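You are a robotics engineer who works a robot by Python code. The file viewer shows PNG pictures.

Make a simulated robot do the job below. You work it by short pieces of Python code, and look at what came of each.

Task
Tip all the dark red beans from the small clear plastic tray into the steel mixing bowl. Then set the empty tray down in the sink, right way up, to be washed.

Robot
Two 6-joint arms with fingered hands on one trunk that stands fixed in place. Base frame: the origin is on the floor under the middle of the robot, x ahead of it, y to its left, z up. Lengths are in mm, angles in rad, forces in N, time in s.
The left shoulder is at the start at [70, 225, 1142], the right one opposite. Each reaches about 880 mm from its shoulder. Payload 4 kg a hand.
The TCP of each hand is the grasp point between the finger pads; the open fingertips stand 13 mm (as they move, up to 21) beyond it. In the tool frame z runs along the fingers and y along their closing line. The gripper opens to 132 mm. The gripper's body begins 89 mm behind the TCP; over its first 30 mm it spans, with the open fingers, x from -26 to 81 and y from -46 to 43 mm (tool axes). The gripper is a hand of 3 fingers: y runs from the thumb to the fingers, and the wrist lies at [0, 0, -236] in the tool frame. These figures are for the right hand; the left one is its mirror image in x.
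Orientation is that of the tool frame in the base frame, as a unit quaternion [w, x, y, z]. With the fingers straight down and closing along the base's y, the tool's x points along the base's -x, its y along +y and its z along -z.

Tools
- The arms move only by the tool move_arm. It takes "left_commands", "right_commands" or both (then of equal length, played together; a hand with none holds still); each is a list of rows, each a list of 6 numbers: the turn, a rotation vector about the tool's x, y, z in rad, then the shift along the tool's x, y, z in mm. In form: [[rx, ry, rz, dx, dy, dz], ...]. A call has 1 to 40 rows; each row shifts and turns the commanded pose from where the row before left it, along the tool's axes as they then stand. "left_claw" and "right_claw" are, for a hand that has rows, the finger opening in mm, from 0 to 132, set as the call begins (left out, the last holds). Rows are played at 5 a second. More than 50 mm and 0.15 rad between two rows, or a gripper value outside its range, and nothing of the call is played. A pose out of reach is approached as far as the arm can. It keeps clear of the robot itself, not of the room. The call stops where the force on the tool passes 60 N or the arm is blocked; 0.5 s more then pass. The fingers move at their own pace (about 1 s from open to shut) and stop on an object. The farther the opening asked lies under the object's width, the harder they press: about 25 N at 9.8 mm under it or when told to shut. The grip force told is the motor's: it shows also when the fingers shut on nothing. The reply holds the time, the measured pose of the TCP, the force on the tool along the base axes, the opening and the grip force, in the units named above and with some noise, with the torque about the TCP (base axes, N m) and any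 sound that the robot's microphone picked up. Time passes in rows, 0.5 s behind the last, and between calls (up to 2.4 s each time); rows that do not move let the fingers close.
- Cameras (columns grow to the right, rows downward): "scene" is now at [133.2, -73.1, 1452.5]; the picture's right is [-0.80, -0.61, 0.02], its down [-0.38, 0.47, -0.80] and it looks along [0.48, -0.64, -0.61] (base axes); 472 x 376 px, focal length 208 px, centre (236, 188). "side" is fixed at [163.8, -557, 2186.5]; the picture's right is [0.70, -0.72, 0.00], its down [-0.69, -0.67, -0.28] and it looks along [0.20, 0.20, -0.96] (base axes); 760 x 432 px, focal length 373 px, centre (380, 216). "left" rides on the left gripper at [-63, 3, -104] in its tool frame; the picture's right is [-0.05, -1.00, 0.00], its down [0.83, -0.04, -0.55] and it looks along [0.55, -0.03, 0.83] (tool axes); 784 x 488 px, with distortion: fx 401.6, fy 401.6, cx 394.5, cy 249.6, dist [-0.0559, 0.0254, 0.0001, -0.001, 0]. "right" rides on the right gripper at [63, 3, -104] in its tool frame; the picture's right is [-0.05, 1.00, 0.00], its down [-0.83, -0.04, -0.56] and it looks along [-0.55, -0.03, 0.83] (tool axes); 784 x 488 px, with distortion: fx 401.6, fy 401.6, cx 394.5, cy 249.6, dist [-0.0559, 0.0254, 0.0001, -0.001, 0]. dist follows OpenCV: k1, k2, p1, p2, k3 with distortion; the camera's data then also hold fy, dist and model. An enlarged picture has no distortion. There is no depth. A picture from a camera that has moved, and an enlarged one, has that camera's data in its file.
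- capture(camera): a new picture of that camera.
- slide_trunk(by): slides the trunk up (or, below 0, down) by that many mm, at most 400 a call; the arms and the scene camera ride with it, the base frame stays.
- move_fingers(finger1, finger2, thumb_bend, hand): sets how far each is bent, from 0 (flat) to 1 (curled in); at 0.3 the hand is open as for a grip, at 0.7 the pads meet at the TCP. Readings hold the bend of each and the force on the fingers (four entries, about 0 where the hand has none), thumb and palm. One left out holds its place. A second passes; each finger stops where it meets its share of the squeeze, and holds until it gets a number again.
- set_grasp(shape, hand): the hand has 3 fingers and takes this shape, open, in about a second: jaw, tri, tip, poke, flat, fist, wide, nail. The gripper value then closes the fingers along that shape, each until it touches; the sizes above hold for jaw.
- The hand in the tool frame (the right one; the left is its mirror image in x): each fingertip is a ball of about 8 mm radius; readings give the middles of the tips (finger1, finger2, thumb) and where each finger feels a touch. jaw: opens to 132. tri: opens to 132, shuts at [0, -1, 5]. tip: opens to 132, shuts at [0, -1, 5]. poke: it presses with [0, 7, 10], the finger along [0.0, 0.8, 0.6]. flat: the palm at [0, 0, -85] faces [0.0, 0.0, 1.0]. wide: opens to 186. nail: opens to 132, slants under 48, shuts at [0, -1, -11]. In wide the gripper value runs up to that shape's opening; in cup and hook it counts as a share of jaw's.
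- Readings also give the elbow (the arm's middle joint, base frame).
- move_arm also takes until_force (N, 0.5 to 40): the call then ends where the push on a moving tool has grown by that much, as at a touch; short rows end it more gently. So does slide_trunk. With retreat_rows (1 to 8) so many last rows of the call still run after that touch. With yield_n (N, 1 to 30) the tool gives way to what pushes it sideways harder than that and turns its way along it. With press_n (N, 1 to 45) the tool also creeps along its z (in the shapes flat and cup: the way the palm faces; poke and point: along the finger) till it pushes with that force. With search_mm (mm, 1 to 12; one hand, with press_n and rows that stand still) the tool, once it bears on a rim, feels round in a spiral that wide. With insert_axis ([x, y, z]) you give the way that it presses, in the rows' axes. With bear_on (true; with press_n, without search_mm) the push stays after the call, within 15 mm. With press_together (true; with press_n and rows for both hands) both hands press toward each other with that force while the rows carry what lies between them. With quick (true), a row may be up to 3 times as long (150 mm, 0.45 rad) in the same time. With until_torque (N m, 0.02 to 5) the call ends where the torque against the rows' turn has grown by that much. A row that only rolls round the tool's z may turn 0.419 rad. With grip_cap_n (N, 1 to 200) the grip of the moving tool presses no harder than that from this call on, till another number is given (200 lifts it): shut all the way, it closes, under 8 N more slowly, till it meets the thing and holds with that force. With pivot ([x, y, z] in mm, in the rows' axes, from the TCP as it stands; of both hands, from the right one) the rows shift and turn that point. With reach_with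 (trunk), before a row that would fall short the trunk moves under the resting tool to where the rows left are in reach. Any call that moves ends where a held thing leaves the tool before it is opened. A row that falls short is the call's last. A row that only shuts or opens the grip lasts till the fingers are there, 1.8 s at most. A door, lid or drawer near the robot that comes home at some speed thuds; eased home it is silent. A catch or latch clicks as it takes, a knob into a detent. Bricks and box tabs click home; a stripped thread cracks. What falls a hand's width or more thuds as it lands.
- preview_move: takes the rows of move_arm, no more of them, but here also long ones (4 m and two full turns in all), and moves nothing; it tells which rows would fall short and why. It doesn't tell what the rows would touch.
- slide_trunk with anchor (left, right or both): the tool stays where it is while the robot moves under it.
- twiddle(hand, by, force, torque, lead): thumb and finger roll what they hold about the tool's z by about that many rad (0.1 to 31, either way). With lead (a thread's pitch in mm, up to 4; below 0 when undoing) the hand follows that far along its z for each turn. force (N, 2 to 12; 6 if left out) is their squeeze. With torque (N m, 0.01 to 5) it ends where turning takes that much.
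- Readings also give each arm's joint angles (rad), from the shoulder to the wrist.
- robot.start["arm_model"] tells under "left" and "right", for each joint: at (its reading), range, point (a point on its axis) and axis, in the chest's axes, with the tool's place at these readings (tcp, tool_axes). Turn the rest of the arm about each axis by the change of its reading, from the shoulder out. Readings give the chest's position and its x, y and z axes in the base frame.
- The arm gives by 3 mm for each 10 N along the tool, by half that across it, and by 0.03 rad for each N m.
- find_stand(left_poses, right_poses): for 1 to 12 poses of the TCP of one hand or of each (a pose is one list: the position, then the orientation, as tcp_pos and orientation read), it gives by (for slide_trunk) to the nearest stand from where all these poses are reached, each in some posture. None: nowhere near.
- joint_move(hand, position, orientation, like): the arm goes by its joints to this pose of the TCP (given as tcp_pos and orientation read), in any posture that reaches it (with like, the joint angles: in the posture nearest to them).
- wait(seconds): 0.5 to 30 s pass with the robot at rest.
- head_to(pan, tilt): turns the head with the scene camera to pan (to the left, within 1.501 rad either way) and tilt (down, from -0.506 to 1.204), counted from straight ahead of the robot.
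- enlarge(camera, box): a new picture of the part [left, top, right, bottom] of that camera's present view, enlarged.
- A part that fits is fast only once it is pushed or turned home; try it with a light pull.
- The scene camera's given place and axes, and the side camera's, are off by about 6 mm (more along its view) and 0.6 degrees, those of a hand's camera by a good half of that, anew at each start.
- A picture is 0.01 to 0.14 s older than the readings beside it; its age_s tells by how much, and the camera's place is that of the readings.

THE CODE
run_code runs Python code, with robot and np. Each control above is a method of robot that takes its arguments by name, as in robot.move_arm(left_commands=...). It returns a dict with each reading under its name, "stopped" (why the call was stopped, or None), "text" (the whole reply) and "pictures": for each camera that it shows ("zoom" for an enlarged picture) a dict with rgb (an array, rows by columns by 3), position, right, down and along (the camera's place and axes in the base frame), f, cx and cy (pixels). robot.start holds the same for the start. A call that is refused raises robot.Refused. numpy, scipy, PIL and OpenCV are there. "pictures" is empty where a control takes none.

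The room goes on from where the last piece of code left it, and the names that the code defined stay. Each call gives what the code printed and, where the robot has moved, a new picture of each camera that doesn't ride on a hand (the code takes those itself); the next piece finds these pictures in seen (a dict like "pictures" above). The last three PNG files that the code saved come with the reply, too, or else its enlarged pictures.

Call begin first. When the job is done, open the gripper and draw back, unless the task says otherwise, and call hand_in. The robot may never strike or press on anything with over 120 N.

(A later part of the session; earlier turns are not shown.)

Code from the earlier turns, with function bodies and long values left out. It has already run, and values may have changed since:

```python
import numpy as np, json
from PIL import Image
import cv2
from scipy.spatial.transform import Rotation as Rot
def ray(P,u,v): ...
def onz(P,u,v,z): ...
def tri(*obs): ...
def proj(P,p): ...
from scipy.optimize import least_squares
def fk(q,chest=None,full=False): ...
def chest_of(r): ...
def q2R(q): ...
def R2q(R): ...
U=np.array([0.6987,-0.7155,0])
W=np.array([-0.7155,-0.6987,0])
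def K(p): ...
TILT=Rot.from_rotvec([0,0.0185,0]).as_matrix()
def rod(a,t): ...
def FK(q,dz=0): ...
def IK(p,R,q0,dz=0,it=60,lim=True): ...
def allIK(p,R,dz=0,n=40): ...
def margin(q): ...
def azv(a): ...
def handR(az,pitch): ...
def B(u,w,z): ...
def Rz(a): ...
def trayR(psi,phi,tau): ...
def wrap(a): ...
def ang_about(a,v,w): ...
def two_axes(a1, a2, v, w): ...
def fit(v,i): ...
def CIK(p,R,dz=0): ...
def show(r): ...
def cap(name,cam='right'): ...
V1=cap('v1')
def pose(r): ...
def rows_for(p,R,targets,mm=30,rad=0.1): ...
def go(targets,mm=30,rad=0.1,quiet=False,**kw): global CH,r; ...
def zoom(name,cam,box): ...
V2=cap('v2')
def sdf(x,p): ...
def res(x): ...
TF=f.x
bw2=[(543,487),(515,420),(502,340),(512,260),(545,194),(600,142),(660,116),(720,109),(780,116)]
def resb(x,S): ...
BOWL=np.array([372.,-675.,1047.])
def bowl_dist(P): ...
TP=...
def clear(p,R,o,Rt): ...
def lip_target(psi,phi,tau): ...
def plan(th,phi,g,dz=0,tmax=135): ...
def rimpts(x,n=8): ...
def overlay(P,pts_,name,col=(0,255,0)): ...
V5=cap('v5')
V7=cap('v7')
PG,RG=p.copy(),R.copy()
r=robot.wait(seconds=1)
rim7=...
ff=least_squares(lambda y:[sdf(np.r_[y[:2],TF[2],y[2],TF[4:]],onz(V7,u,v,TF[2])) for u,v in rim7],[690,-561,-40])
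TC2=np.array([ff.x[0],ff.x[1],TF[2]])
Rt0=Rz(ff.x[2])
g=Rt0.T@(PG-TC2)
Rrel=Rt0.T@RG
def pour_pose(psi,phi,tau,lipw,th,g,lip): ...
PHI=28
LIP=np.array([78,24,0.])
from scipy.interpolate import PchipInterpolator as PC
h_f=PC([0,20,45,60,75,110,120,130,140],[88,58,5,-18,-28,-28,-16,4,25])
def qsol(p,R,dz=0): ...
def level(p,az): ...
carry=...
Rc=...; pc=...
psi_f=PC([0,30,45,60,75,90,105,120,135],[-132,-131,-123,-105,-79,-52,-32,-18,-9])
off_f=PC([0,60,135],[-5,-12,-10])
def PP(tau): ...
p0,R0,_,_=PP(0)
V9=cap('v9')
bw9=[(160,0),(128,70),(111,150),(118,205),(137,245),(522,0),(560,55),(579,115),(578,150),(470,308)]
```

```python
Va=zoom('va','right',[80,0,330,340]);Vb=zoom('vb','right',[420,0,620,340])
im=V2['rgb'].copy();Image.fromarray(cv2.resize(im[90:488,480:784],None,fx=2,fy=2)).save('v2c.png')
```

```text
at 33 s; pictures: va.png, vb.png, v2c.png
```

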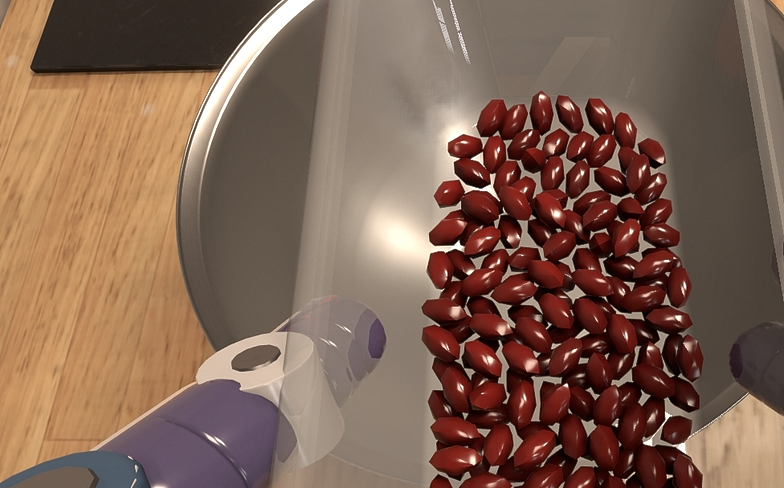

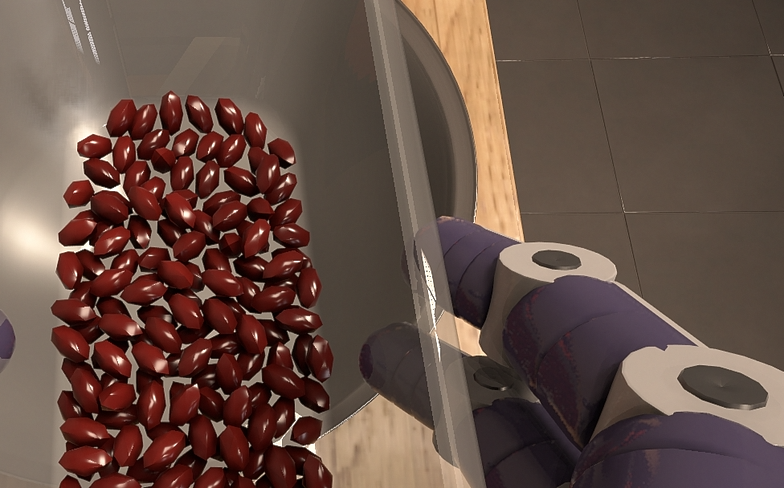

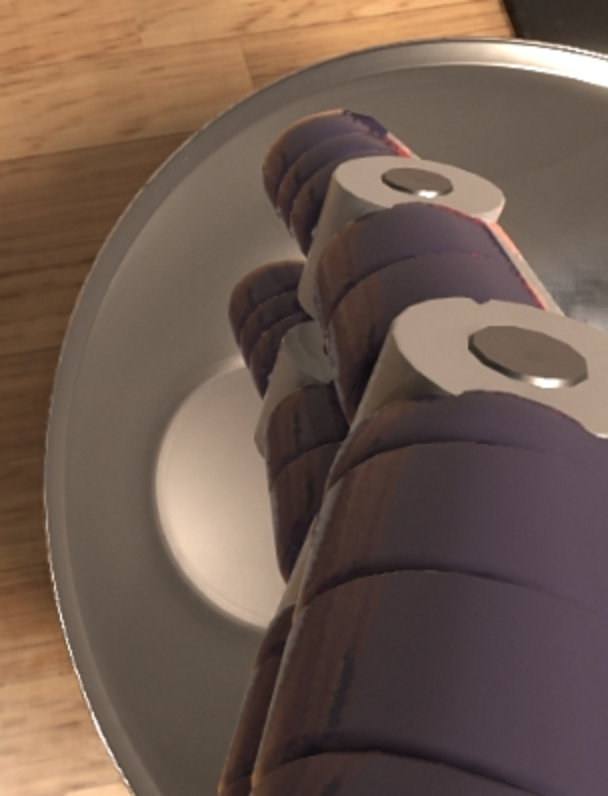

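```python
ba=[(281,0),(222,68),(191,135),(177,205),(183,270),(212,345),(700,436),(745,398)]
bb=[(402,0),(440,52),(467,115),(477,170),(475,220),(330,433),(376,396)]
f=least_squares(resb,[372,-675,1047,128],args=([(V2,bw2),(Va,ba),(Vb,bb)],));print(f.x,np.std(f.fun),f.fun)
for z in (1035,1045,1055):
    f=least_squares(lambda y:resb(np.r_[y[:2],z,y[2]],[(Va,ba),(Vb,bb)]),[372,-675,128]);print(z,f.x,np.std(f.fun))
print('speck',tri((V2,671,23),(Va,12,61)))
```

```text
[ 377.471 -673.242 1053.731  122.355] 1.0884125675898042 [ 3.347  1.925  1.055  0.515 -0.545 -1.054 -0.831 -0.185  1.045  0.758  0.483 -0.248 -0.162 -0.668 -0.872 -0.261 -1.146  1.04  -0.135 -0.521 -0.382
 -0.457 -1.175 -1.527]
1035 [ 369.595 -686.579  135.215] 0.3906848785131989
1045 [ 373.394 -679.933  128.274] 0.37062918659773997
1055 [ 377.193 -673.286  121.333] 0.35057349468227234
speck (array([ 488.617, -797.363, 1074.146]), [11.5, 11.5])
at 33 s; pictures: none, as the robot has not moved
```

```python
BOWL=np.array([376.,-675.,1052.])
prof=np.array([(0,-122),(52,-122),(77,-100),(98,-68),(111,-35),(117,0),(125,0)],float)
pd_=np.vstack([np.linspace(prof[i],prof[i+1],12) for i in range(len(prof)-1)])
def PP(tau):
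    psi=float(psi_f(tau));lipw=BOWL+[0,0,float(h_f(tau))]+float(off_f(tau))*azv(psi+PHI)+5*U
    return pour_pose(psi,PHI,tau,lipw,None,g,LIP)
for tau in range(0,141,10):
    p,R,o,Rt=PP(tau);q=qsol(p,R);print(tau,None if q is None else round(margin(q),2),np.round(clear(p,R,o,Rt)),end=' | ')
print()
go([PP(t)[:2] for t in np.arange(1.5,45.1,1.5)],mm=20,rad=0.1)
V10=cap('v10');Dz=zoom('dz','side',[390,220,530,370]);Sz=zoom('sz','scene',[215,150,325,250])
```

```text
0 0.47 [40. 33.] | 10 0.45 [49. 36.] | 20 0.39 [45. 38.] | 30 0.35 [37. 31.] | 40 0.3 [28. 25.] | 50 0.26 [23. 24.] | 60 0.28 [23. 28.] | 70 0.24 [29. 34.] | 80 0.18 [38. 38.] | 90 0.17 [47. 43.] | 100 0.17 [54. 51.] | 110 0.18 [34. 59.] | 120 0.16 [24. 60.] | 130 0.12 [22. 64.] | 140 0.06 [20. 73.] | 
t 39.7 stop None tcp [405.5, -585.8, 1111.5] K [ 702.463  119.163 1111.5  ] quat [-0.152, -0.536, 0.823, 0.107]
 F [-0.4, -0.3, -1.9] None T [0.01, 0.02, -0.02] w 75.5 gf 19.4 ff [8.7, 10.4, 0.0, 0.1, 18.7, 0.0]
 q [2.681, 1.025, 0.0, 1.342, 2.138, 1.585, 0.22] chest [24.7, -0.5, 1290.2] [-825.0, 15.0]
  > right joints allow a turn about the tool's z of: [2.793, -3.142]
 rows 30 err [ 0.374 -0.677  1.442] rot err 0.005 None
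at 41 s; pictures: scene, side, v10.png, dz.png, sz.png
```

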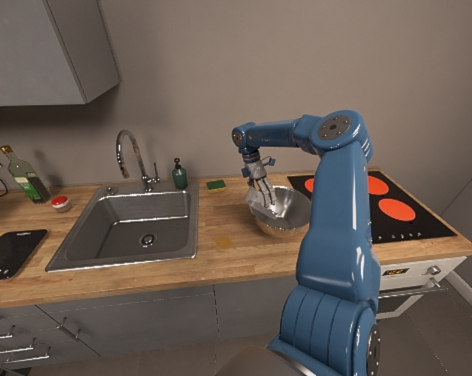

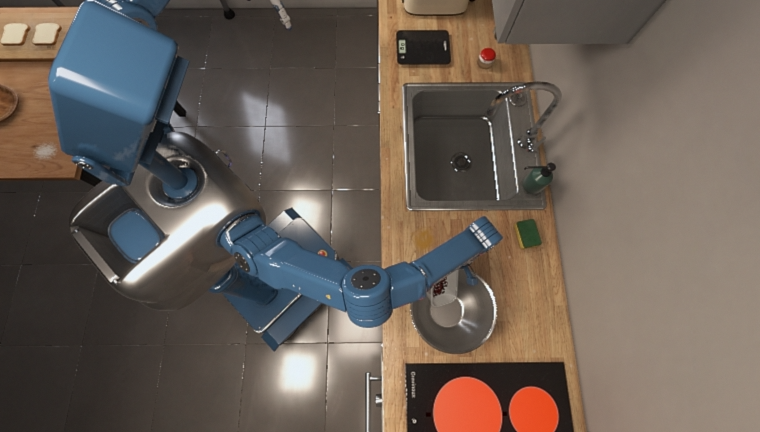

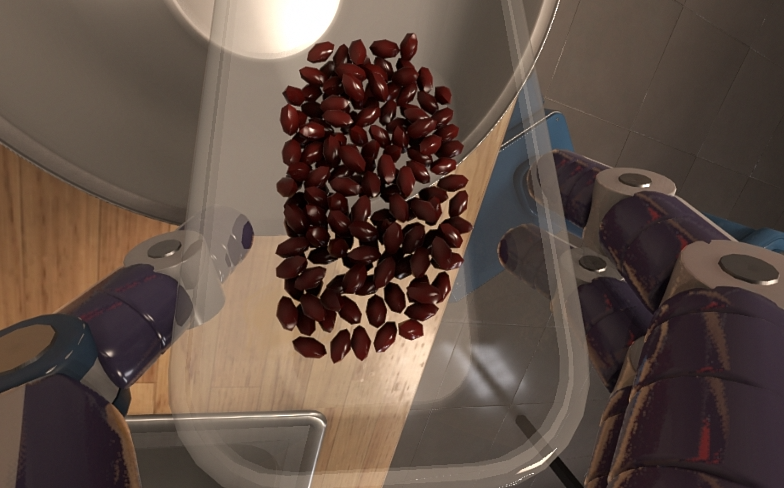

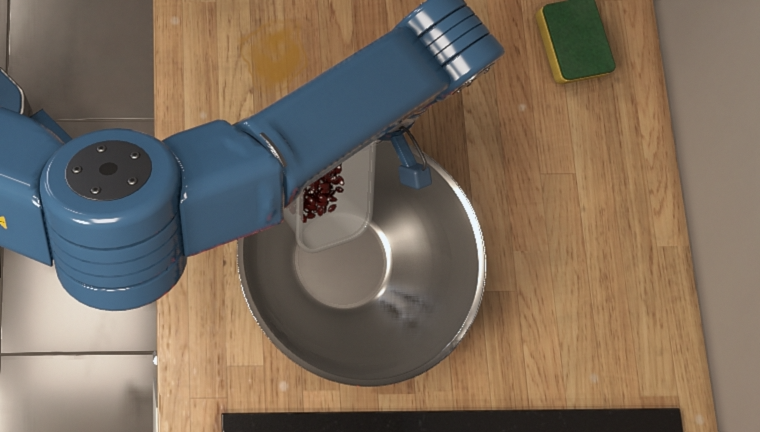

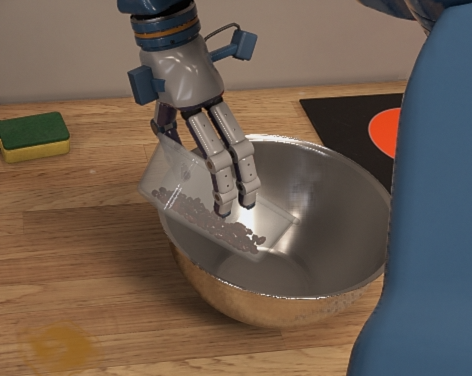

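```python
go([PP(t)[:2] for t in np.arange(46,75.1,1.0)],mm=20,rad=0.1)
V11=cap('v11');Dz=zoom('dz','side',[390,220,530,370]);Sz=zoom('sz','scene',[215,150,325,250])
```

```text
t 46.9 stop None tcp [355.7, -620.8, 1109.8] K [ 692.71  179.25 1109.8 ] quat [0.102, 0.806, -0.508, -0.286]
 F [-0.2, 0.1, -1.6] None T [-0.02, 0.01, 0.01] w 75.4 gf 18.8 ff [8.5, 10.3, 0.0, 0.0, 18.8, 0.0]
 q [2.466, 1.016, 0.0, 1.072, 2.225, 1.792, -0.887] chest [25.0, -0.5, 1290.2] [-825.0, 15.0]
  > right joints allow a turn about the tool's z of: [3.84, -1.92]
 rows 30 err [-0.724  1.657 -2.11 ] rot err 0.006 None
at 47 s; pictures: scene, side, v11.png, dz.png, sz.png
```

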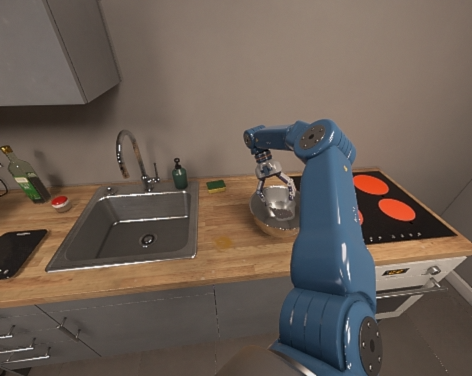

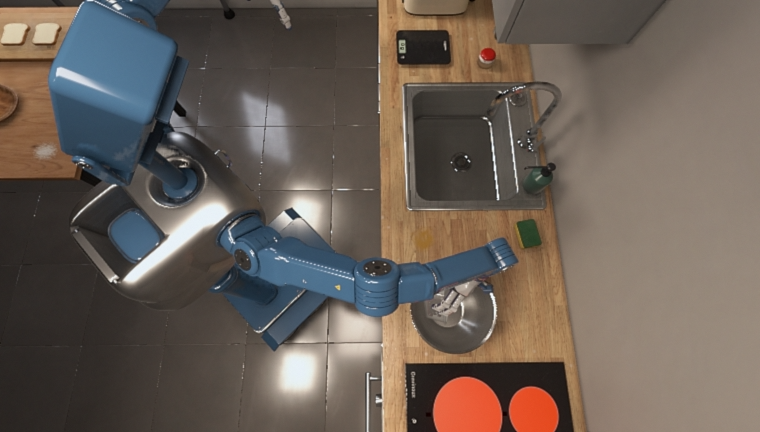

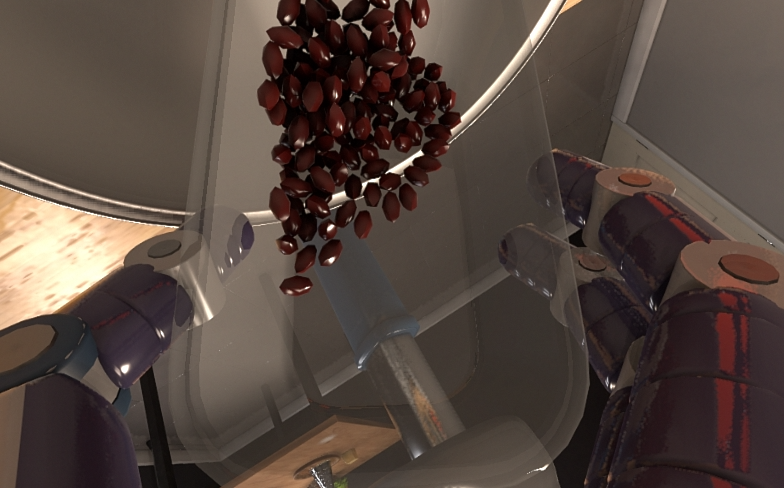

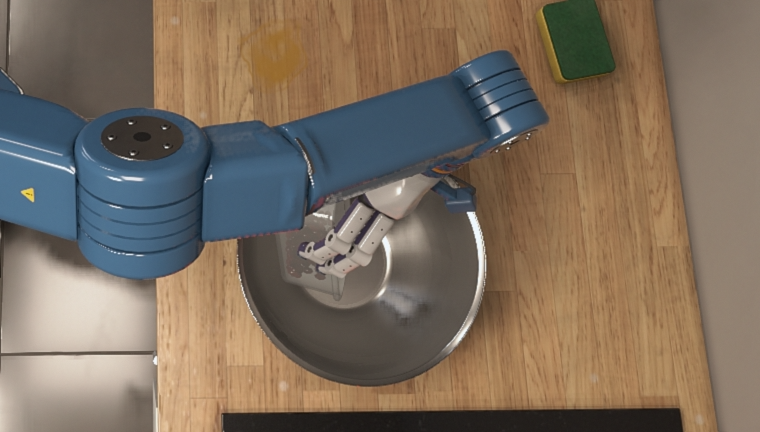

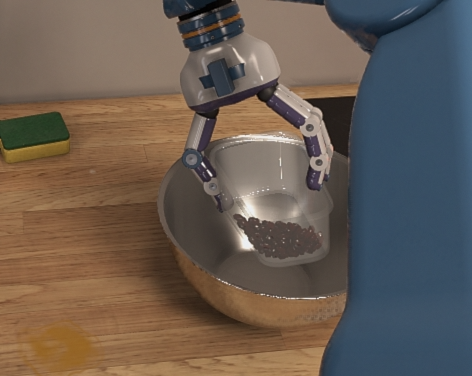

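```python
go([PP(t)[:2] for t in np.arange(75.75,105.1,0.75)],mm=20,rad=0.1)
r=robot.wait(seconds=1);print(r['right_mean force'])
V12=cap('v12');Dz=zoom('dz','side',[390,220,530,370]);Sz=zoom('sz','scene',[215,150,325,250])
```

```text
t 55.7 stop None tcp [374.8, -660.4, 1123.8] K [ 734.389  193.252 1123.8  ] quat [0.224, 0.856, -0.081, -0.458]
 F [-0.7, -0.8, -1.2] None T [0.03, -0.02, -0.04] w 75.3 gf 19.1 ff [8.2, 10.2, 0.0, 0.0, 18.7, 0.1]
 q [2.082, 0.745, 0.0, 0.942, 2.016, 1.833, -1.749] chest [25.2, -0.4, 1290.2] [-825.0, 15.0]
  > right joints allow a turn about the tool's z of: [4.712, -1.047]
 rows 40 err [1.653 0.302 0.594] rot err 0.002 None
[-0.01, -0.06, -1.24]
at 58 s; pictures: scene, side, v12.png, dz.png, sz.png
```

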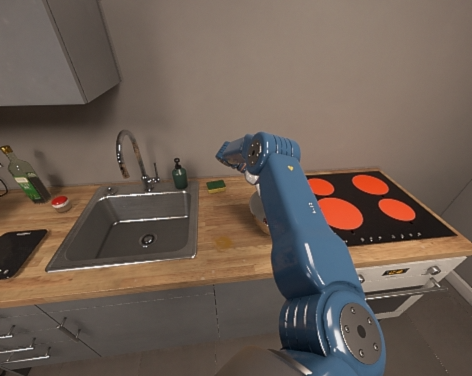

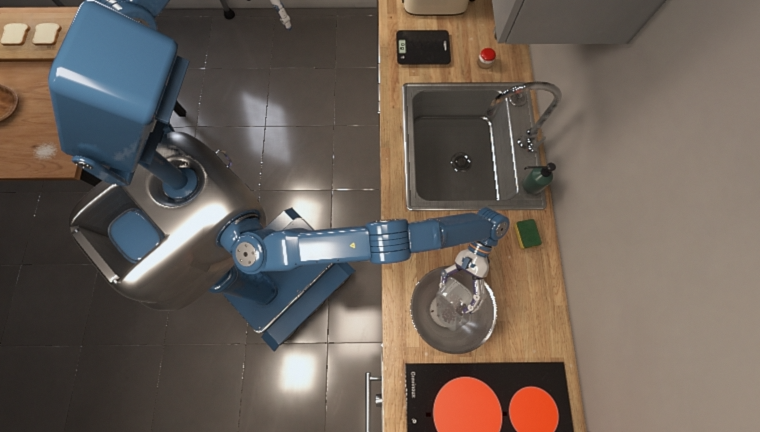

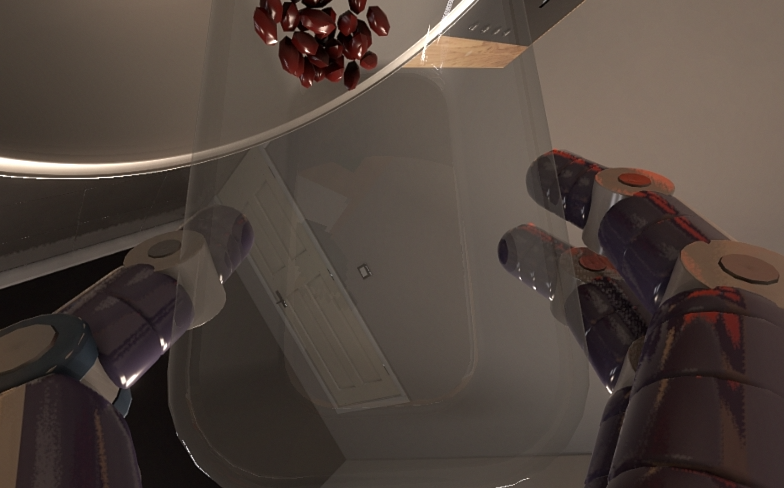

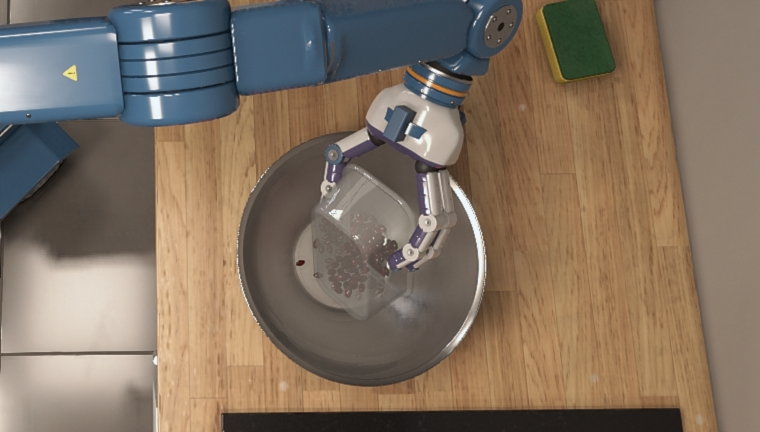

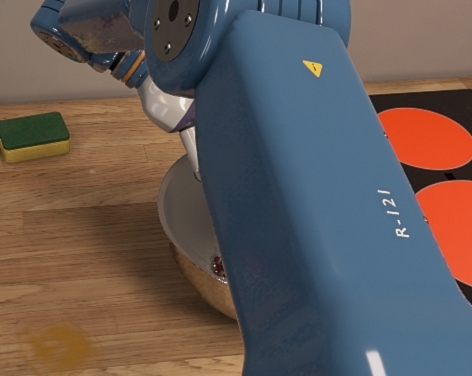

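```python
go([PP(t)[:2] for t in np.linspace(105,130,37)[1:]],mm=20,rad=0.1)
r=robot.wait(seconds=1.5);print(r['right_mean force'],r['text'][-300:])
V13=cap('v13');Dz=zoom('dz','side',[390,220,530,370])
```

```text
t 65.2 stop None tcp [407.8, -651.8, 1142.1] K [ 751.293  163.632 1142.1  ] quat [0.333, 0.734, 0.109, -0.582]
 F [0.1, 0.3, -0.7] None T [0.02, 0.03, -0.03] w 75.2 gf 19.4 ff [8.3, 10.3, 0.0, 0.1, 18.6, 0.0]
 q [1.946, 0.586, 0.0, 1.042, 1.751, 1.881, -1.948] chest [24.8, -0.3, 1290.2] [-825.0, 15.0]
  > right joints allow a turn about the tool's z of: [4.887, -0.873]
 rows 36 err [-0.467  0.108 -2.125] rot err 0.005 None
[0.14, 0.11, -0.65] ght_joint angles: [1.946, 0.586, 0.0, 1.042, 1.751, 1.881, -1.948]
right_elbow: [333.1, -404.5, 1363.2]
trunk travel left (down, up): [-825.0, 15.0]
chest position: [24.9, -0.3, 1290.2]
chest axes: [[0.9998, 0.0, -0.0192], [0.0, 1.0, 0.0001], [0.0192, -0.0001, 0.9998]]
head pan, tilt: [-0.92, 0.639]
at 67 s; pictures: scene, side, v13.png, dz.png
```

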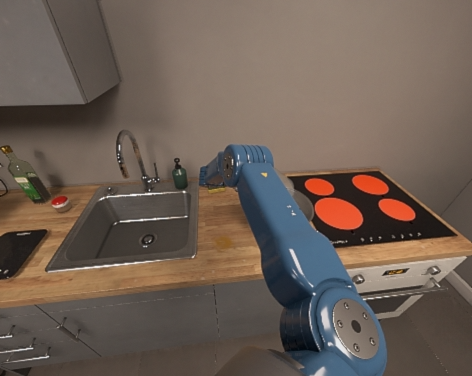

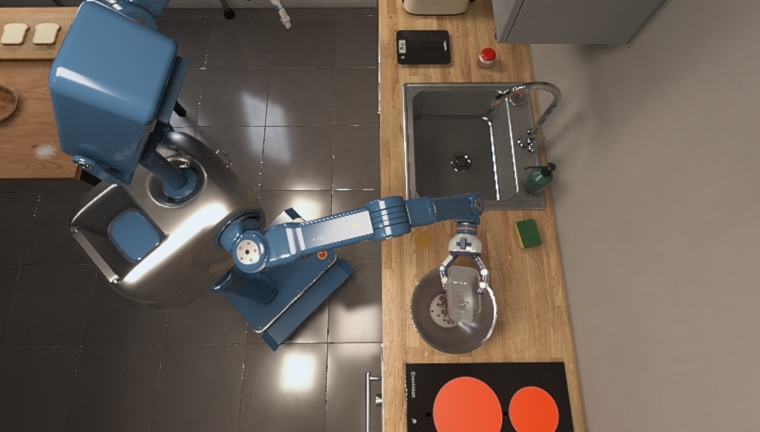

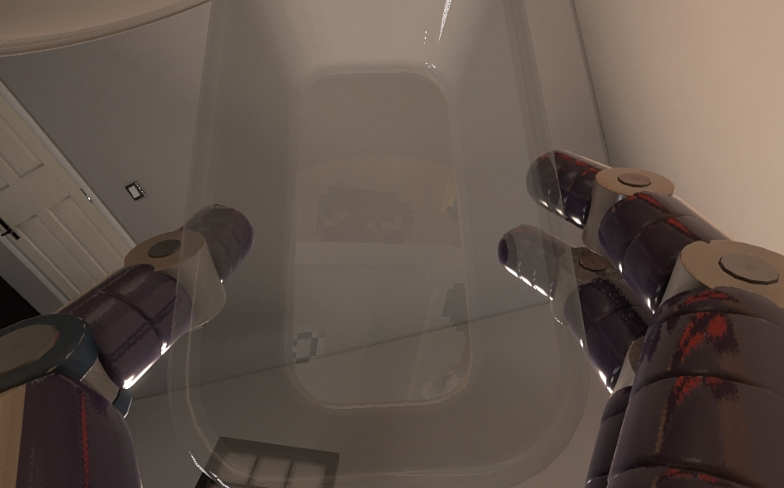

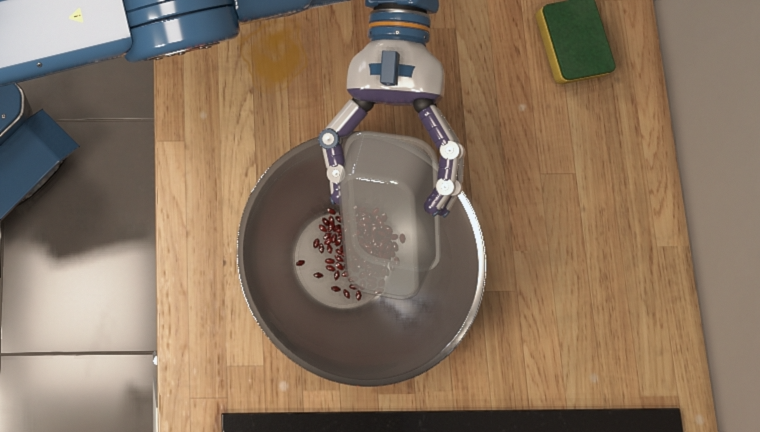

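```python
go([PP(t)[:2] for t in np.linspace(130,138,9)[1:]],mm=20,rad=0.1)
r=robot.wait(seconds=2);print(r['right_mean force'])
Dz=zoom('dz','side',[425,262,500,335])
go([PP(t)[:2] for t in np.linspace(138,70,35)[1:]],mm=20,rad=0.12)
V14=cap('v14');Sz=zoom('sz','scene',[240,165,315,245])
```

```text
t 68.5 stop None tcp [417.9, -645.0, 1153.8] K [ 753.484  151.654 1153.8  ] quat [0.36, 0.681, 0.139, -0.622]
 F [0.3, -0.6, -1.3] None T [-0.04, -0.05, 0.01] w 75.0 gf 18.6 ff [8.4, 10.3, 0.1, 0.1, 18.6, 0.1]
 q [1.909, 0.55, 0.0, 1.061, 1.663, 1.932, -1.995] chest [25.3, -0.3, 1290.2] [-825.0, 15.0]
  > right joints allow a turn about the tool's z of: [5.061, -0.873]
 rows 8 err [-0.302  0.83   0.052] rot err 0.006 None
[0.01, 0.13, -0.83]
t 77.6 stop None tcp [363.2, -613.2, 1111.3] K [ 692.512  168.573 1111.3  ] quat [0.097, 0.766, -0.58, -0.259]
 F [-0.5, 0.6, -0.7] None T [0.01, 0.03, 0.01] w 74.9 gf 19.1 ff [8.3, 10.3, 0.1, 0.0, 18.5, 0.0]
 q [2.534, 1.045, 0.0, 1.114, 2.225, 1.772, -0.688] chest [24.9, -0.3, 1290.2] [-825.0, 15.0]
  > right joints allow a turn about the tool's z of: [3.665, -2.269]
 rows 34 err [ 1.359 -0.181  2.187] rot err 0.011 None
at 78 s; pictures: scene, side, dz.png, v14.png, sz.png
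```

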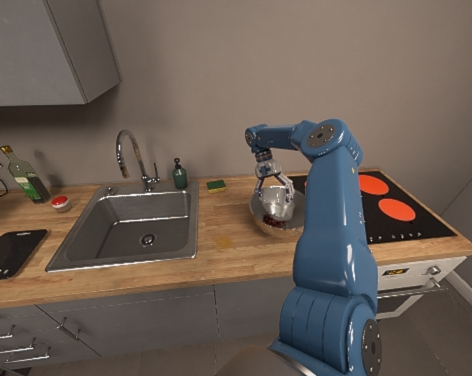

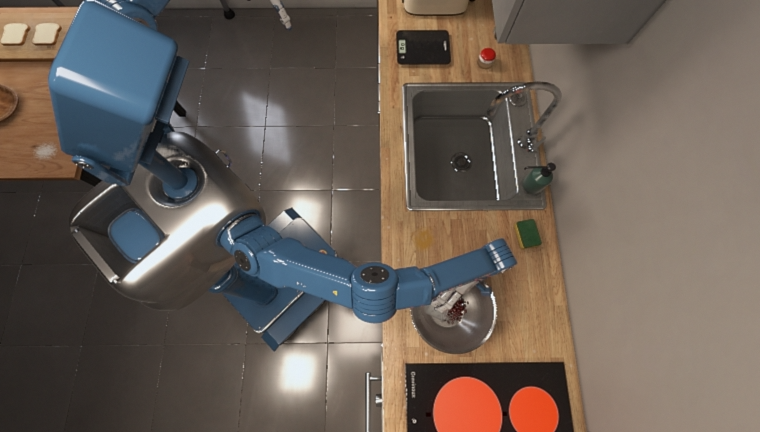

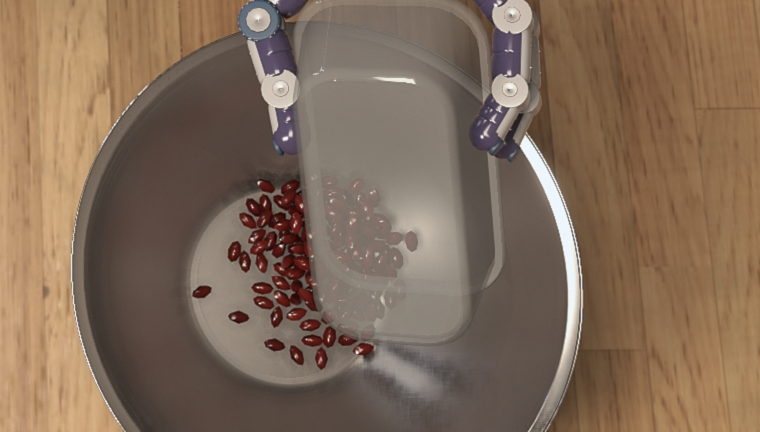

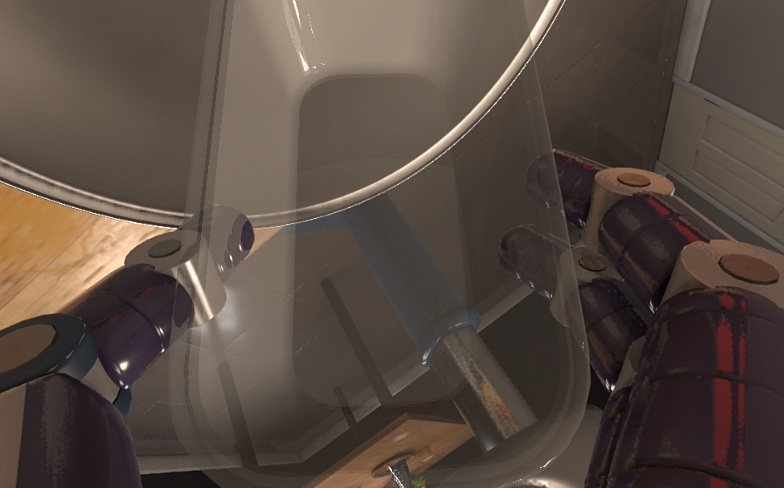

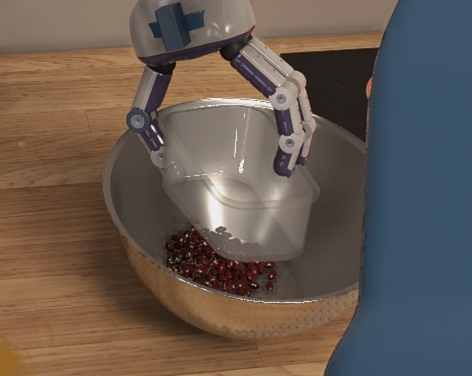

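```python
go([PP(t)[:2] for t in np.linspace(70,0,29)[1:]],mm=20,rad=0.12)
go([carry[3],carry[2],carry[1]],mm=20,rad=0.08)
V15=cap('v15');Dz=zoom('dz','side',[385,180,565,365]);Dz2=zoom('dz2','side',[450,180,530,235])
```

```text
t 84.1 stop None tcp [421.7, -583.1, 1117.6] K [ 711.85   105.686 1117.6  ] quat [-0.384, -0.367, 0.83, -0.172]
 F [0.1, -0.7, -0.8] None T [-0.03, 0.02, 0.03] w 74.6 gf 18.9 ff [8.4, 10.4, 0.0, 0.1, 18.4, 0.1]
 q [2.431, 0.668, 0.0, 1.543, 1.869, 1.531, 0.96] chest [25.0, -0.2, 1290.2] [-825.0, 15.0]
  > right joints allow a turn about the tool's z of: [2.094, -3.84]
 rows 28 err [ 0.692  0.852 -0.578] rot err 0.009 None
t 88.7 stop None tcp [643.2, -560.4, 1112.4] K [ 850.37   -68.658 1112.4  ] quat [0.2, 0.804, -0.42, 0.37]
 F [-0.5, 0.2, -1.0] None T [-0.01, 0.0, 0.0] w 74.3 gf 18.8 ff [8.2, 10.4, 0.1, 0.0, 18.0, 0.1]
 q [2.426, 0.583, 0.0, 1.613, 1.243, 0.733, 0.421] chest [24.9, -0.4, 1290.2] [-825.0, 15.0]
  > right joints allow a turn about the tool's z of: [2.618, -3.316]
 rows 18 err [-0.78  -1.134  0.4  ] rot err 0.006 None
at 89 s; pictures: scene, side, v15.png, dz.png, dz2.png
```

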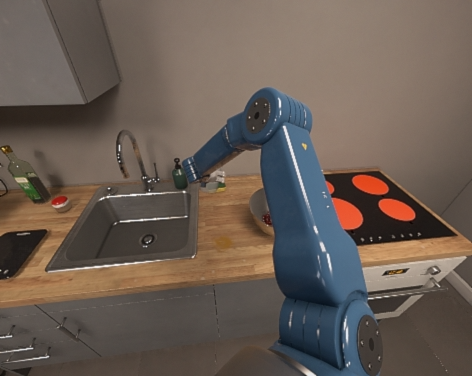

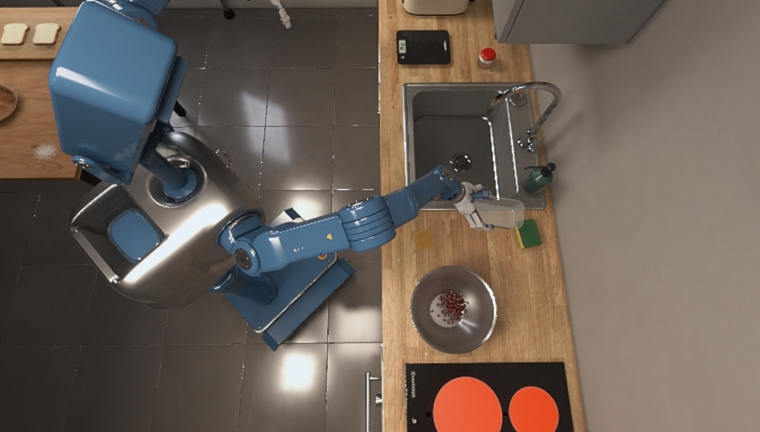

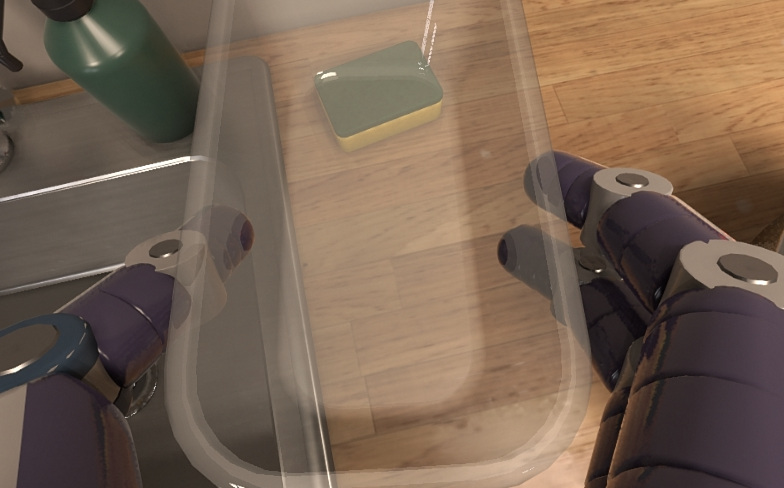

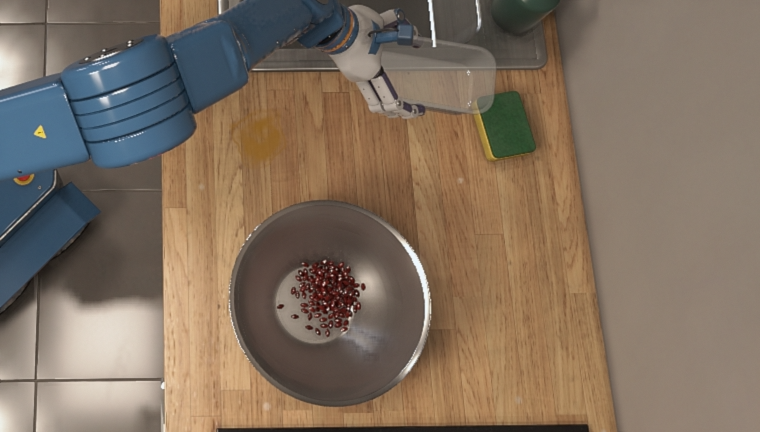

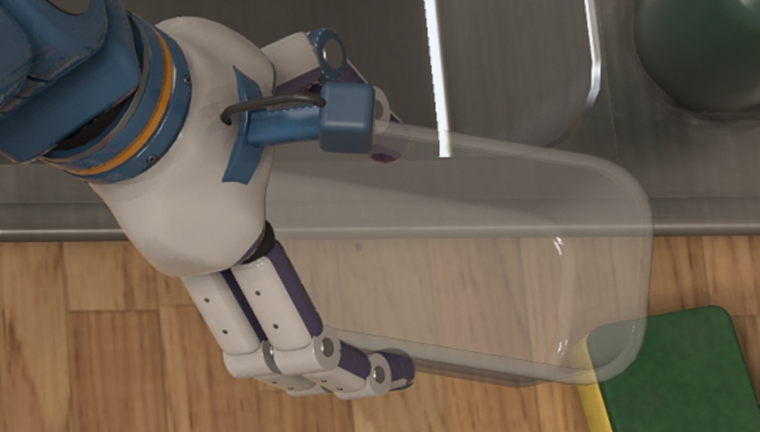

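```python
R0p=robot.start['pictures']['right']
print('drain',tri((R0p,341,257),(V5,44,293),(V1,153,252)));dr=tri((R0p,341,257),(V5,44,293),(V1,153,252))[0];print(K(dr))
def toT(p): return TILT@p
print('drain side',K(toT(np.array([861.3,-342.5,777.]))),'spout',K(toT(np.array([877.3,-352.3,1133.2]))),'soap',K(toT(np.array([893,-607,1091.]))))
for nm,P,uv,z in [('front top',V1,(160,473),926),('front top',R0p,(300,125),926),('front top',R0p,(510,288),926),('right top',V1,(282,250),924),('right top',R0p,(215,195),924),('left top',R0p,(470,380),920),('back top',V1,(150,52),920),('back top',R0p,(270,375),920),
   ('back bot',V1,(150,157),768),('back bot',R0p,(290,300),768),('left bot',R0p,(440,312),768),('right bot',R0p,(235,195),768)]:
    print(nm,K(onz(P,*uv,z)))
```

```text
drain (array([ 887.055, -337.283,  758.057]), [0.9, 4.2, 3.8])
[ 861.112 -399.028  758.057]
drain side [ 856.789 -387.134  760.934] spout [ 879.582 -396.448 1116.777] soap [1072.242 -229.162 1074.294]
front top [ 649.481 -237.895  926.   ]
front top [ 654.334 -202.781  926.   ]
front top [ 642.752 -538.336  926.   ]
right top [ 812.877 -173.182  924.   ]
right top [ 789.055 -176.676  924.   ]
left top [ 810.405 -649.546  920.   ]
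back top [1017.599 -337.109  920.   ]
back top [1022.416 -401.481  920.   ]
back bot [ 987.671 -426.773  768.   ]
back bot [ 997.933 -385.158  768.   ]
left bot [ 826.673 -615.709  768.   ]
right bot [ 875.164 -194.85   768.   ]
at 89 s; pictures: none, as the robot has not moved
```

```python
def Kn(P): return np.c_[P@U,P@W,P[:,2]]
ZB=760;ZR=927
def sink_dist(P):
    k=Kn(P);t=np.clip((ZR-k[:,2])/(ZR-ZB),0,1)
    u0=654+22*t;u1=1016-26*t;w1=-177-22*t;w0=-625+25*t;rc=45
    qx=np.abs(k[:,0]-(u0+u1)/2)-((u1-u0)/2-rc);qy=np.abs(k[:,1]-(w0+w1)/2)-((w1-w0)/2-rc)
    ins=-(np.hypot(np.maximum(qx,0),np.maximum(qy,0))+np.minimum(np.maximum(qx,qy),0)-rc)
    h=k[:,2]-ZR
    return np.where(h>0,np.where(ins>0,np.hypot(h,ins),h),np.where(ins>0,ins,np.maximum(ins,h)))
HS2=np.array([(0,0,-110,48),(70,0,-104,24),(-45,0,-135,25),(0,0,-160,36),(0,0,-200,40),(0,0,-236,46)]+[(x,y,z,14) for x,y in((13,72),(-13,72),(0,-72)) for z in (5,-25,-55)],float)
TAP=np.array([B(880,-396,1117),B(890,-396,1180),B(930,-400,1230),B(990,-400,1240),B(1050,-395,1190),B(1060,-392,1100),B(1062,-392,980),B(1072,-229,1074),B(1072,-229,1000),B(1020,-225,1070)])
def sclear(p,R,q,dz):
    _,_,J,_=FK(q,dz);Rt=R@Rrel.T;o=p-Rt@g
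    fa=np.linspace(J[5],J[3],12);hp=p+HS2[:,:3]@R.T;tp=o+TP@Rt.T
    allp=np.vstack([hp,tp]);rad=np.r_[HS2[:,3],np.zeros(len(tp))]
    tapd=(np.linalg.norm(allp[:,None]-TAP[None],axis=2)-rad[:,None]-18).min()
    return (sink_dist(fa)-np.linspace(42,55,12)).min(),(sink_dist(hp)-HS2[:,3]).min(),sink_dist(tp).min(),tapd
res_=[]
for dz in (0,-75,-150,-225):
  for az in (-45,-35,-25,-15,-5):
    for wu in (700,715,730,745):
      for ww in (-225,-240,-255,-270,-285):
        R=Rz(az)@Rrel;p=B(wu,ww,0)+236*R[:,2];p[2]=ZB+32
        q=qsol(p,R,dz)
        if q is None or q[3]<0.45: continue
        c=sclear(p,R,q,dz);res_.append((min(c),dz,az,K(p),np.round(c),q))
res_.sort(key=lambda x:-x[0])
for x in res_[:14]: print(*x[1:])
```

```text
-150 -15 [ 885.95  -330.595  792.   ] [ 10.  19.  18. 170.] [ 1.55   0.214  0.     0.552  2.81   0.118 -1.205]
-150 -5 [ 867.856 -356.284  792.   ] [ 10.  19.  41. 175.] [ 1.55   0.214  0.     0.552 -2.441  0.148 -2.343]
-225 -5 [ 867.856 -371.286  792.   ] [  9.  32.  41. 171.] [ 1.741  0.204  0.     0.688 -2.791  0.177 -2.015]
-225 -15 [ 885.95  -330.595  792.   ] [  9.  19.  18. 170.] [ 1.787  0.229  0.     0.783  2.613  0.128 -1.058]
-225 -15 [ 885.95  -345.597  792.   ] [  9.  32.  18. 169.] [ 1.741  0.204  0.     0.688  2.715  0.177 -1.136]
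-225 -5 [ 867.856 -356.284  792.   ] [  9.  19.  41. 175.] [ 1.787  0.229  0.     0.782 -2.611  0.137 -2.221]
-150 -5 [ 852.854 -356.284  792.   ] [  9.  17.  56. 178.] [ 1.627  0.205  0.     0.718 -1.868  0.082 -2.927]
-150 -15 [ 870.948 -330.595  792.   ] [  9.  17.  33. 177.] [ 1.627  0.205  0.     0.718  1.937  0.06  -0.337]
-150 -25 [ 884.307 -302.154  792.   ] [  9.  12.  17. 176.] [ 1.627  0.205  0.     0.718  1.747  0.191 -0.035]
-225 -5 [ 882.858 -356.284  792.   ] [  9.  19.  26. 171.] [ 1.715  0.237  0.     0.633 -2.725  0.216 -2.098]
-225 -5 [ 852.854 -356.284  792.   ] [  7.  17.  56. 178.] [ 1.842  0.22   0.     0.901 -2.357  0.077 -2.479]
-225 -15 [ 870.948 -330.595  792.   ] [  7.  17.  33. 177.] [ 1.842  0.22   0.     0.901  2.091  0.092 -0.534]
-225 -25 [ 884.307 -302.154  792.   ] [  7.  12.  17. 176.] [ 1.842  0.22   0.     0.901  1.81   0.219 -0.143]
-150 -5 [ 852.854 -371.286  792.   ] [  7.  17.  56. 174.] [ 1.578  0.181  0.     0.612 -2.452  0.104 -2.318]
at 89 s; pictures: none, as the robot has not moved
```

```python
Rrel40,g40=Rrel.copy(),g.copy()
for th in (55,62,70):
  Rrel=handR(0,th);g=np.array([-5,0,-22.]);res_=[]
  for dz in (-75,-150,-225):
    for az in (-45,-30,-15,0):
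      for wu in (665,680,695,710,725):
        for ww in (-200,-220,-240,-260):
          R=Rz(az)@Rrel;p=B(wu,ww,0)+236*R[:,2];p[2]=ZB+32
          q=qsol(p,R,dz)
          if q is None or q[3]<0.5 or q[5]<0.25 or margin(q)<0.25: continue
          c=sclear(p,R,q,dz);res_.append((min(c),dz,az,K(p),np.round(c),q))
  res_.sort(key=lambda x:-x[0]);print(th)
  for x in res_[:6]: print(*x[1:])
Rrel,g=Rrel40.copy(),g40.copy()
```

```text
55
-75 -30 [ 825.419 -296.619  792.   ] [ 29.  12.  46. 188.] [ 1.535  0.152  0.     0.644  2.527  0.357 -0.673]
-150 -30 [ 825.419 -296.619  792.   ] [ 29.  12.  46. 188.] [ 1.773  0.166  0.     0.884  2.448  0.364 -0.627]
-150 -30 [ 840.421 -296.619  792.   ] [ 39.  12.  46. 185.] [ 1.721  0.177  0.     0.769  2.568  0.406 -0.759]
-225 -30 [ 825.419 -296.619  792.   ] [ 29.  12.  46. 188.] [ 1.955  0.174  0.     0.996  2.486  0.428 -0.696]
-225 -30 [ 840.421 -296.619  792.   ] [ 37.  12.  46. 185.] [ 1.908  0.186  0.     0.896  2.571  0.465 -0.795]
-75 -30 [ 810.417 -296.619  792.   ] [ 22.  12.  46. 193.] [ 1.594  0.14   0.     0.777  2.356  0.31  -0.491]
62
-150 -30 [ 786.761 -289.979  792.   ] [ 36.   4.  38. 197.] [ 1.857  0.154  0.     1.012  2.599  0.414 -0.751]
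-75 -30 [ 771.759 -289.979  792.   ] [ 32. -11.  23. 203.] [ 1.688  0.129  0.     0.933  2.522  0.338 -0.631]
-150 -30 [ 771.759 -289.979  792.   ] [ 32. -11.  23. 203.] [ 1.894  0.139  0.     1.097  2.522  0.381 -0.657]
-225 -30 [ 771.759 -289.979  792.   ] [ 32. -11.  23. 203.] [ 2.065  0.146  0.     1.178  2.58   0.465 -0.738]
-75 -30 [ 771.759 -269.976  792.   ] [ 32. -13.  19. 212.] [ 1.728  0.162  0.     1.026  2.422  0.287 -0.559]
-75 -30 [ 786.761 -269.976  792.   ] [ 36. -13.  19. 206.] [ 1.69   0.175  0.     0.935  2.551  0.322 -0.701]
70
-75 -45 [ 745.797 -240.988  792.   ] [ 46. -41.  -6. 221.] [ 1.767  0.165  0.     1.061  2.598  0.455 -0.488]
-150 -45 [ 745.797 -240.988  792.   ] [ 46. -41.  -6. 221.] [ 1.964  0.178  0.     1.198  2.588  0.516 -0.507]
-75 -30 [ 742.799 -221.841  792.   ] [ 45. -60. -31. 242.] [ 1.83   0.241  0.     1.208  2.602  0.299 -0.798]
-150 -30 [ 742.799 -221.841  792.   ] [ 45. -60. -31. 242.] [ 2.029  0.263  0.     1.334  2.569  0.377 -0.799]
-225 -30 [ 742.799 -221.841  792.   ] [ 45. -60. -31. 242.] [ 2.203  0.275  0.     1.396  2.592  0.49  -0.848]
-75 -45 [ 760.799 -220.986  792.   ] [ 49. -61. -18. 222.] [ 1.767  0.214  0.     1.057  2.602  0.445 -0.54 ]
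at 89 s; pictures: none, as the robot has not moved
```

```python
HS2=np.array([(0,0,-110,48),(70,0,-104,24),(-45,0,-135,25),(0,0,-160,36),(0,0,-200,40),(0,0,-236,46)]+[(x,y*k,z,13) for x,y in((13,1),(-13,1),(0,-1)) for z,k in ((5,62),(-25,68),(-55,64))],float)
for th in (48,52,56):
  Rrel=handR(0,th);g=np.array([-12,0,-22.]);res_=[]
  for dz in (-50,-120,-190):
    for az in (-45,-38,-31,-24):
      for wu in (690,702,714,726,738):
        for ww in (-230,-242,-254,-266,-278):
          R=Rz(az)@Rrel;p=B(wu,ww,0)+236*R[:,2];p[2]=ZB+32
          q=qsol(p,R,dz)
          if q is None or q[3]<0.55 or q[5]<0.27 or margin(q)<0.22: continue
          c=sclear(p,R,q,dz);res_.append((min(c),dz,az,K(p),np.round(c),q))
  res_.sort(key=lambda x:-x[0]);print(th)
  for x in res_[:6]: print(*x[1:])
Rrel,g=Rrel40.copy(),g40.copy()
```

```text
48
-190 -24 [ 872.841 -312.373  792.   ] [ 29.  32.  30. 179.] [ 1.732  0.201  0.     0.712  2.583  0.321 -0.89 ]
-190 -24 [ 872.841 -324.375  792.   ] [ 27.  37.  30. 175.] [ 1.69   0.182  0.     0.624  2.642  0.366 -0.933]
-190 -24 [ 860.84  -312.373  792.   ] [ 25.  26.  42. 181.] [ 1.781  0.193  0.     0.817  2.442  0.282 -0.744]
-190 -24 [ 860.84  -324.375  792.   ] [ 24.  26.  42. 176.] [ 1.747  0.174  0.     0.745  2.513  0.318 -0.799]
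-190 -31 [ 866.856 -306.055  792.   ] [ 24.  26.  35. 182.] [ 1.747  0.174  0.     0.744  2.362  0.382 -0.566]
-190 -31 [ 878.857 -306.055  792.   ] [ 27.  27.  23. 179.] [ 1.69   0.182  0.     0.624  2.487  0.422 -0.699]
52
-190 -31 [ 854.648 -314.859  792.   ] [ 32.  33.  47. 177.] [ 1.736  0.156  0.     0.687  2.555  0.47  -0.739]
-190 -24 [ 849.113 -307.711  792.   ] [ 34.  29.  54. 181.] [ 1.81   0.195  0.     0.839  2.596  0.34  -0.896]
-190 -31 [ 866.65  -302.857  792.   ] [ 36.  24.  35. 181.] [ 1.721  0.183  0.     0.654  2.597  0.472 -0.804]
-120 -31 [ 854.648 -302.857  792.   ] [ 33.  24.  47. 182.] [ 1.556  0.164  0.     0.553  2.564  0.42  -0.729]
-190 -31 [ 854.648 -302.857  792.   ] [ 33.  24.  47. 182.] [ 1.776  0.175  0.     0.768  2.503  0.429 -0.701]
-190 -24 [ 837.111 -331.714  792.   ] [ 28.  24.  66. 175.] [ 1.786  0.146  0.     0.793  2.597  0.375 -0.856]
56
-120 -31 [ 829.755 -311.481  792.   ] [ 35.  31.  63. 181.] [ 1.61   0.139  0.     0.632  2.617  0.458 -0.755]
-190 -31 [ 829.755 -311.481  792.   ] [ 35.  31.  63. 181.] [ 1.812  0.147  0.     0.812  2.589  0.482 -0.753]
-190 -24 [ 824.727 -302.788  792.   ] [ 35.  24.  51. 185.] [ 1.874  0.187  0.     0.942  2.631  0.368 -0.919]
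-120 -31 [ 817.753 -311.481  792.   ] [ 29.  23.  63. 184.] [ 1.662  0.129  0.     0.745  2.525  0.413 -0.652]
-190 -31 [ 817.753 -311.481  792.   ] [ 29.  23.  63. 184.] [ 1.852  0.137  0.     0.9    2.521  0.448 -0.673]
-120 -24 [ 812.725 -302.788  792.   ] [ 29.  23.  51. 188.] [ 1.726  0.167  0.     0.886  2.544  0.287 -0.794]
at 89 s; pictures: none, as the robot has not moved
```

```python
ps=B(858,-75,975);Rs=Rz(-40)@Rrel
print(qsol(ps,Rs),qsol(ps-[0,0,25],Rs))
go([(ps,Rs)],mm=15,rad=0.06,right_claw=0,grip_cap_n=14)
go([(ps-[0,0,26],Rs)],mm=2,until_force=2.5)
V16=cap('v16')
```

```text
[2.103 0.654 0.    1.548 0.574 0.541 0.895] [2.021 0.626 0.    1.505 0.515 0.535 0.998]
t 91.8 stop None tcp [654.5, -563.1, 974.6] K [860.197 -74.857 974.6  ] quat [0.147, 0.852, -0.312, 0.394]
 F [0.8, 0.8, -0.6] None T [0.01, 0.01, 0.02] w 75.2 gf 13.9 ff [6.3, 8.2, 0.1, 0.1, 13.7, 0.1]
 q [2.094, 0.646, 0.0, 1.531, 0.588, 0.529, 0.894] chest [25.1, -0.3, 1290.2] [-825.0, 15.0]
  > right joints allow a turn about the tool's z of: [2.094, -3.84]
 rows 10 err [ 1.353 -1.604 -0.4  ] rot err 0.002 None
t 95.0 stop stopped in row 13 (right hand): the force on the tool changed by as much as was asked; the commanded pose now lies on the row's line, as far along as the tool got tcp [652.7, -560.6, 953.3] K [857.151 -75.316 953.3  ] quat [0.146, 0.851, -0.311, 0.396]
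 F [-0.5, -0.4, -0.5] None T [-0.07, 0.01, -0.04] w 75.1 gf 13.6 ff [6.4, 8.1, 0.0, 0.0, 14.1, 0.1]
 q [2.025, 0.623, 0.0, 1.504, 0.517, 0.538, 0.998] chest [24.9, -0.3, 1290.2] [-824.0, 16.0]
  > right joints allow a turn about the tool's z of: [1.92, -4.014]
  > stopped in row 13 (right hand): the force on the tool changed by as much as was asked; the commanded pose now lies on the row's line, as far along as the tool got
 rows 13 err [-0.447  0.896  4.3  ] rot err 0.004 stopped in row 13 (right hand): the force on the tool changed by as much as was asked; the commanded pose now lies on the row's line, as far along as the tool got
at 95 s; pictures: scene, side, v16.png
```

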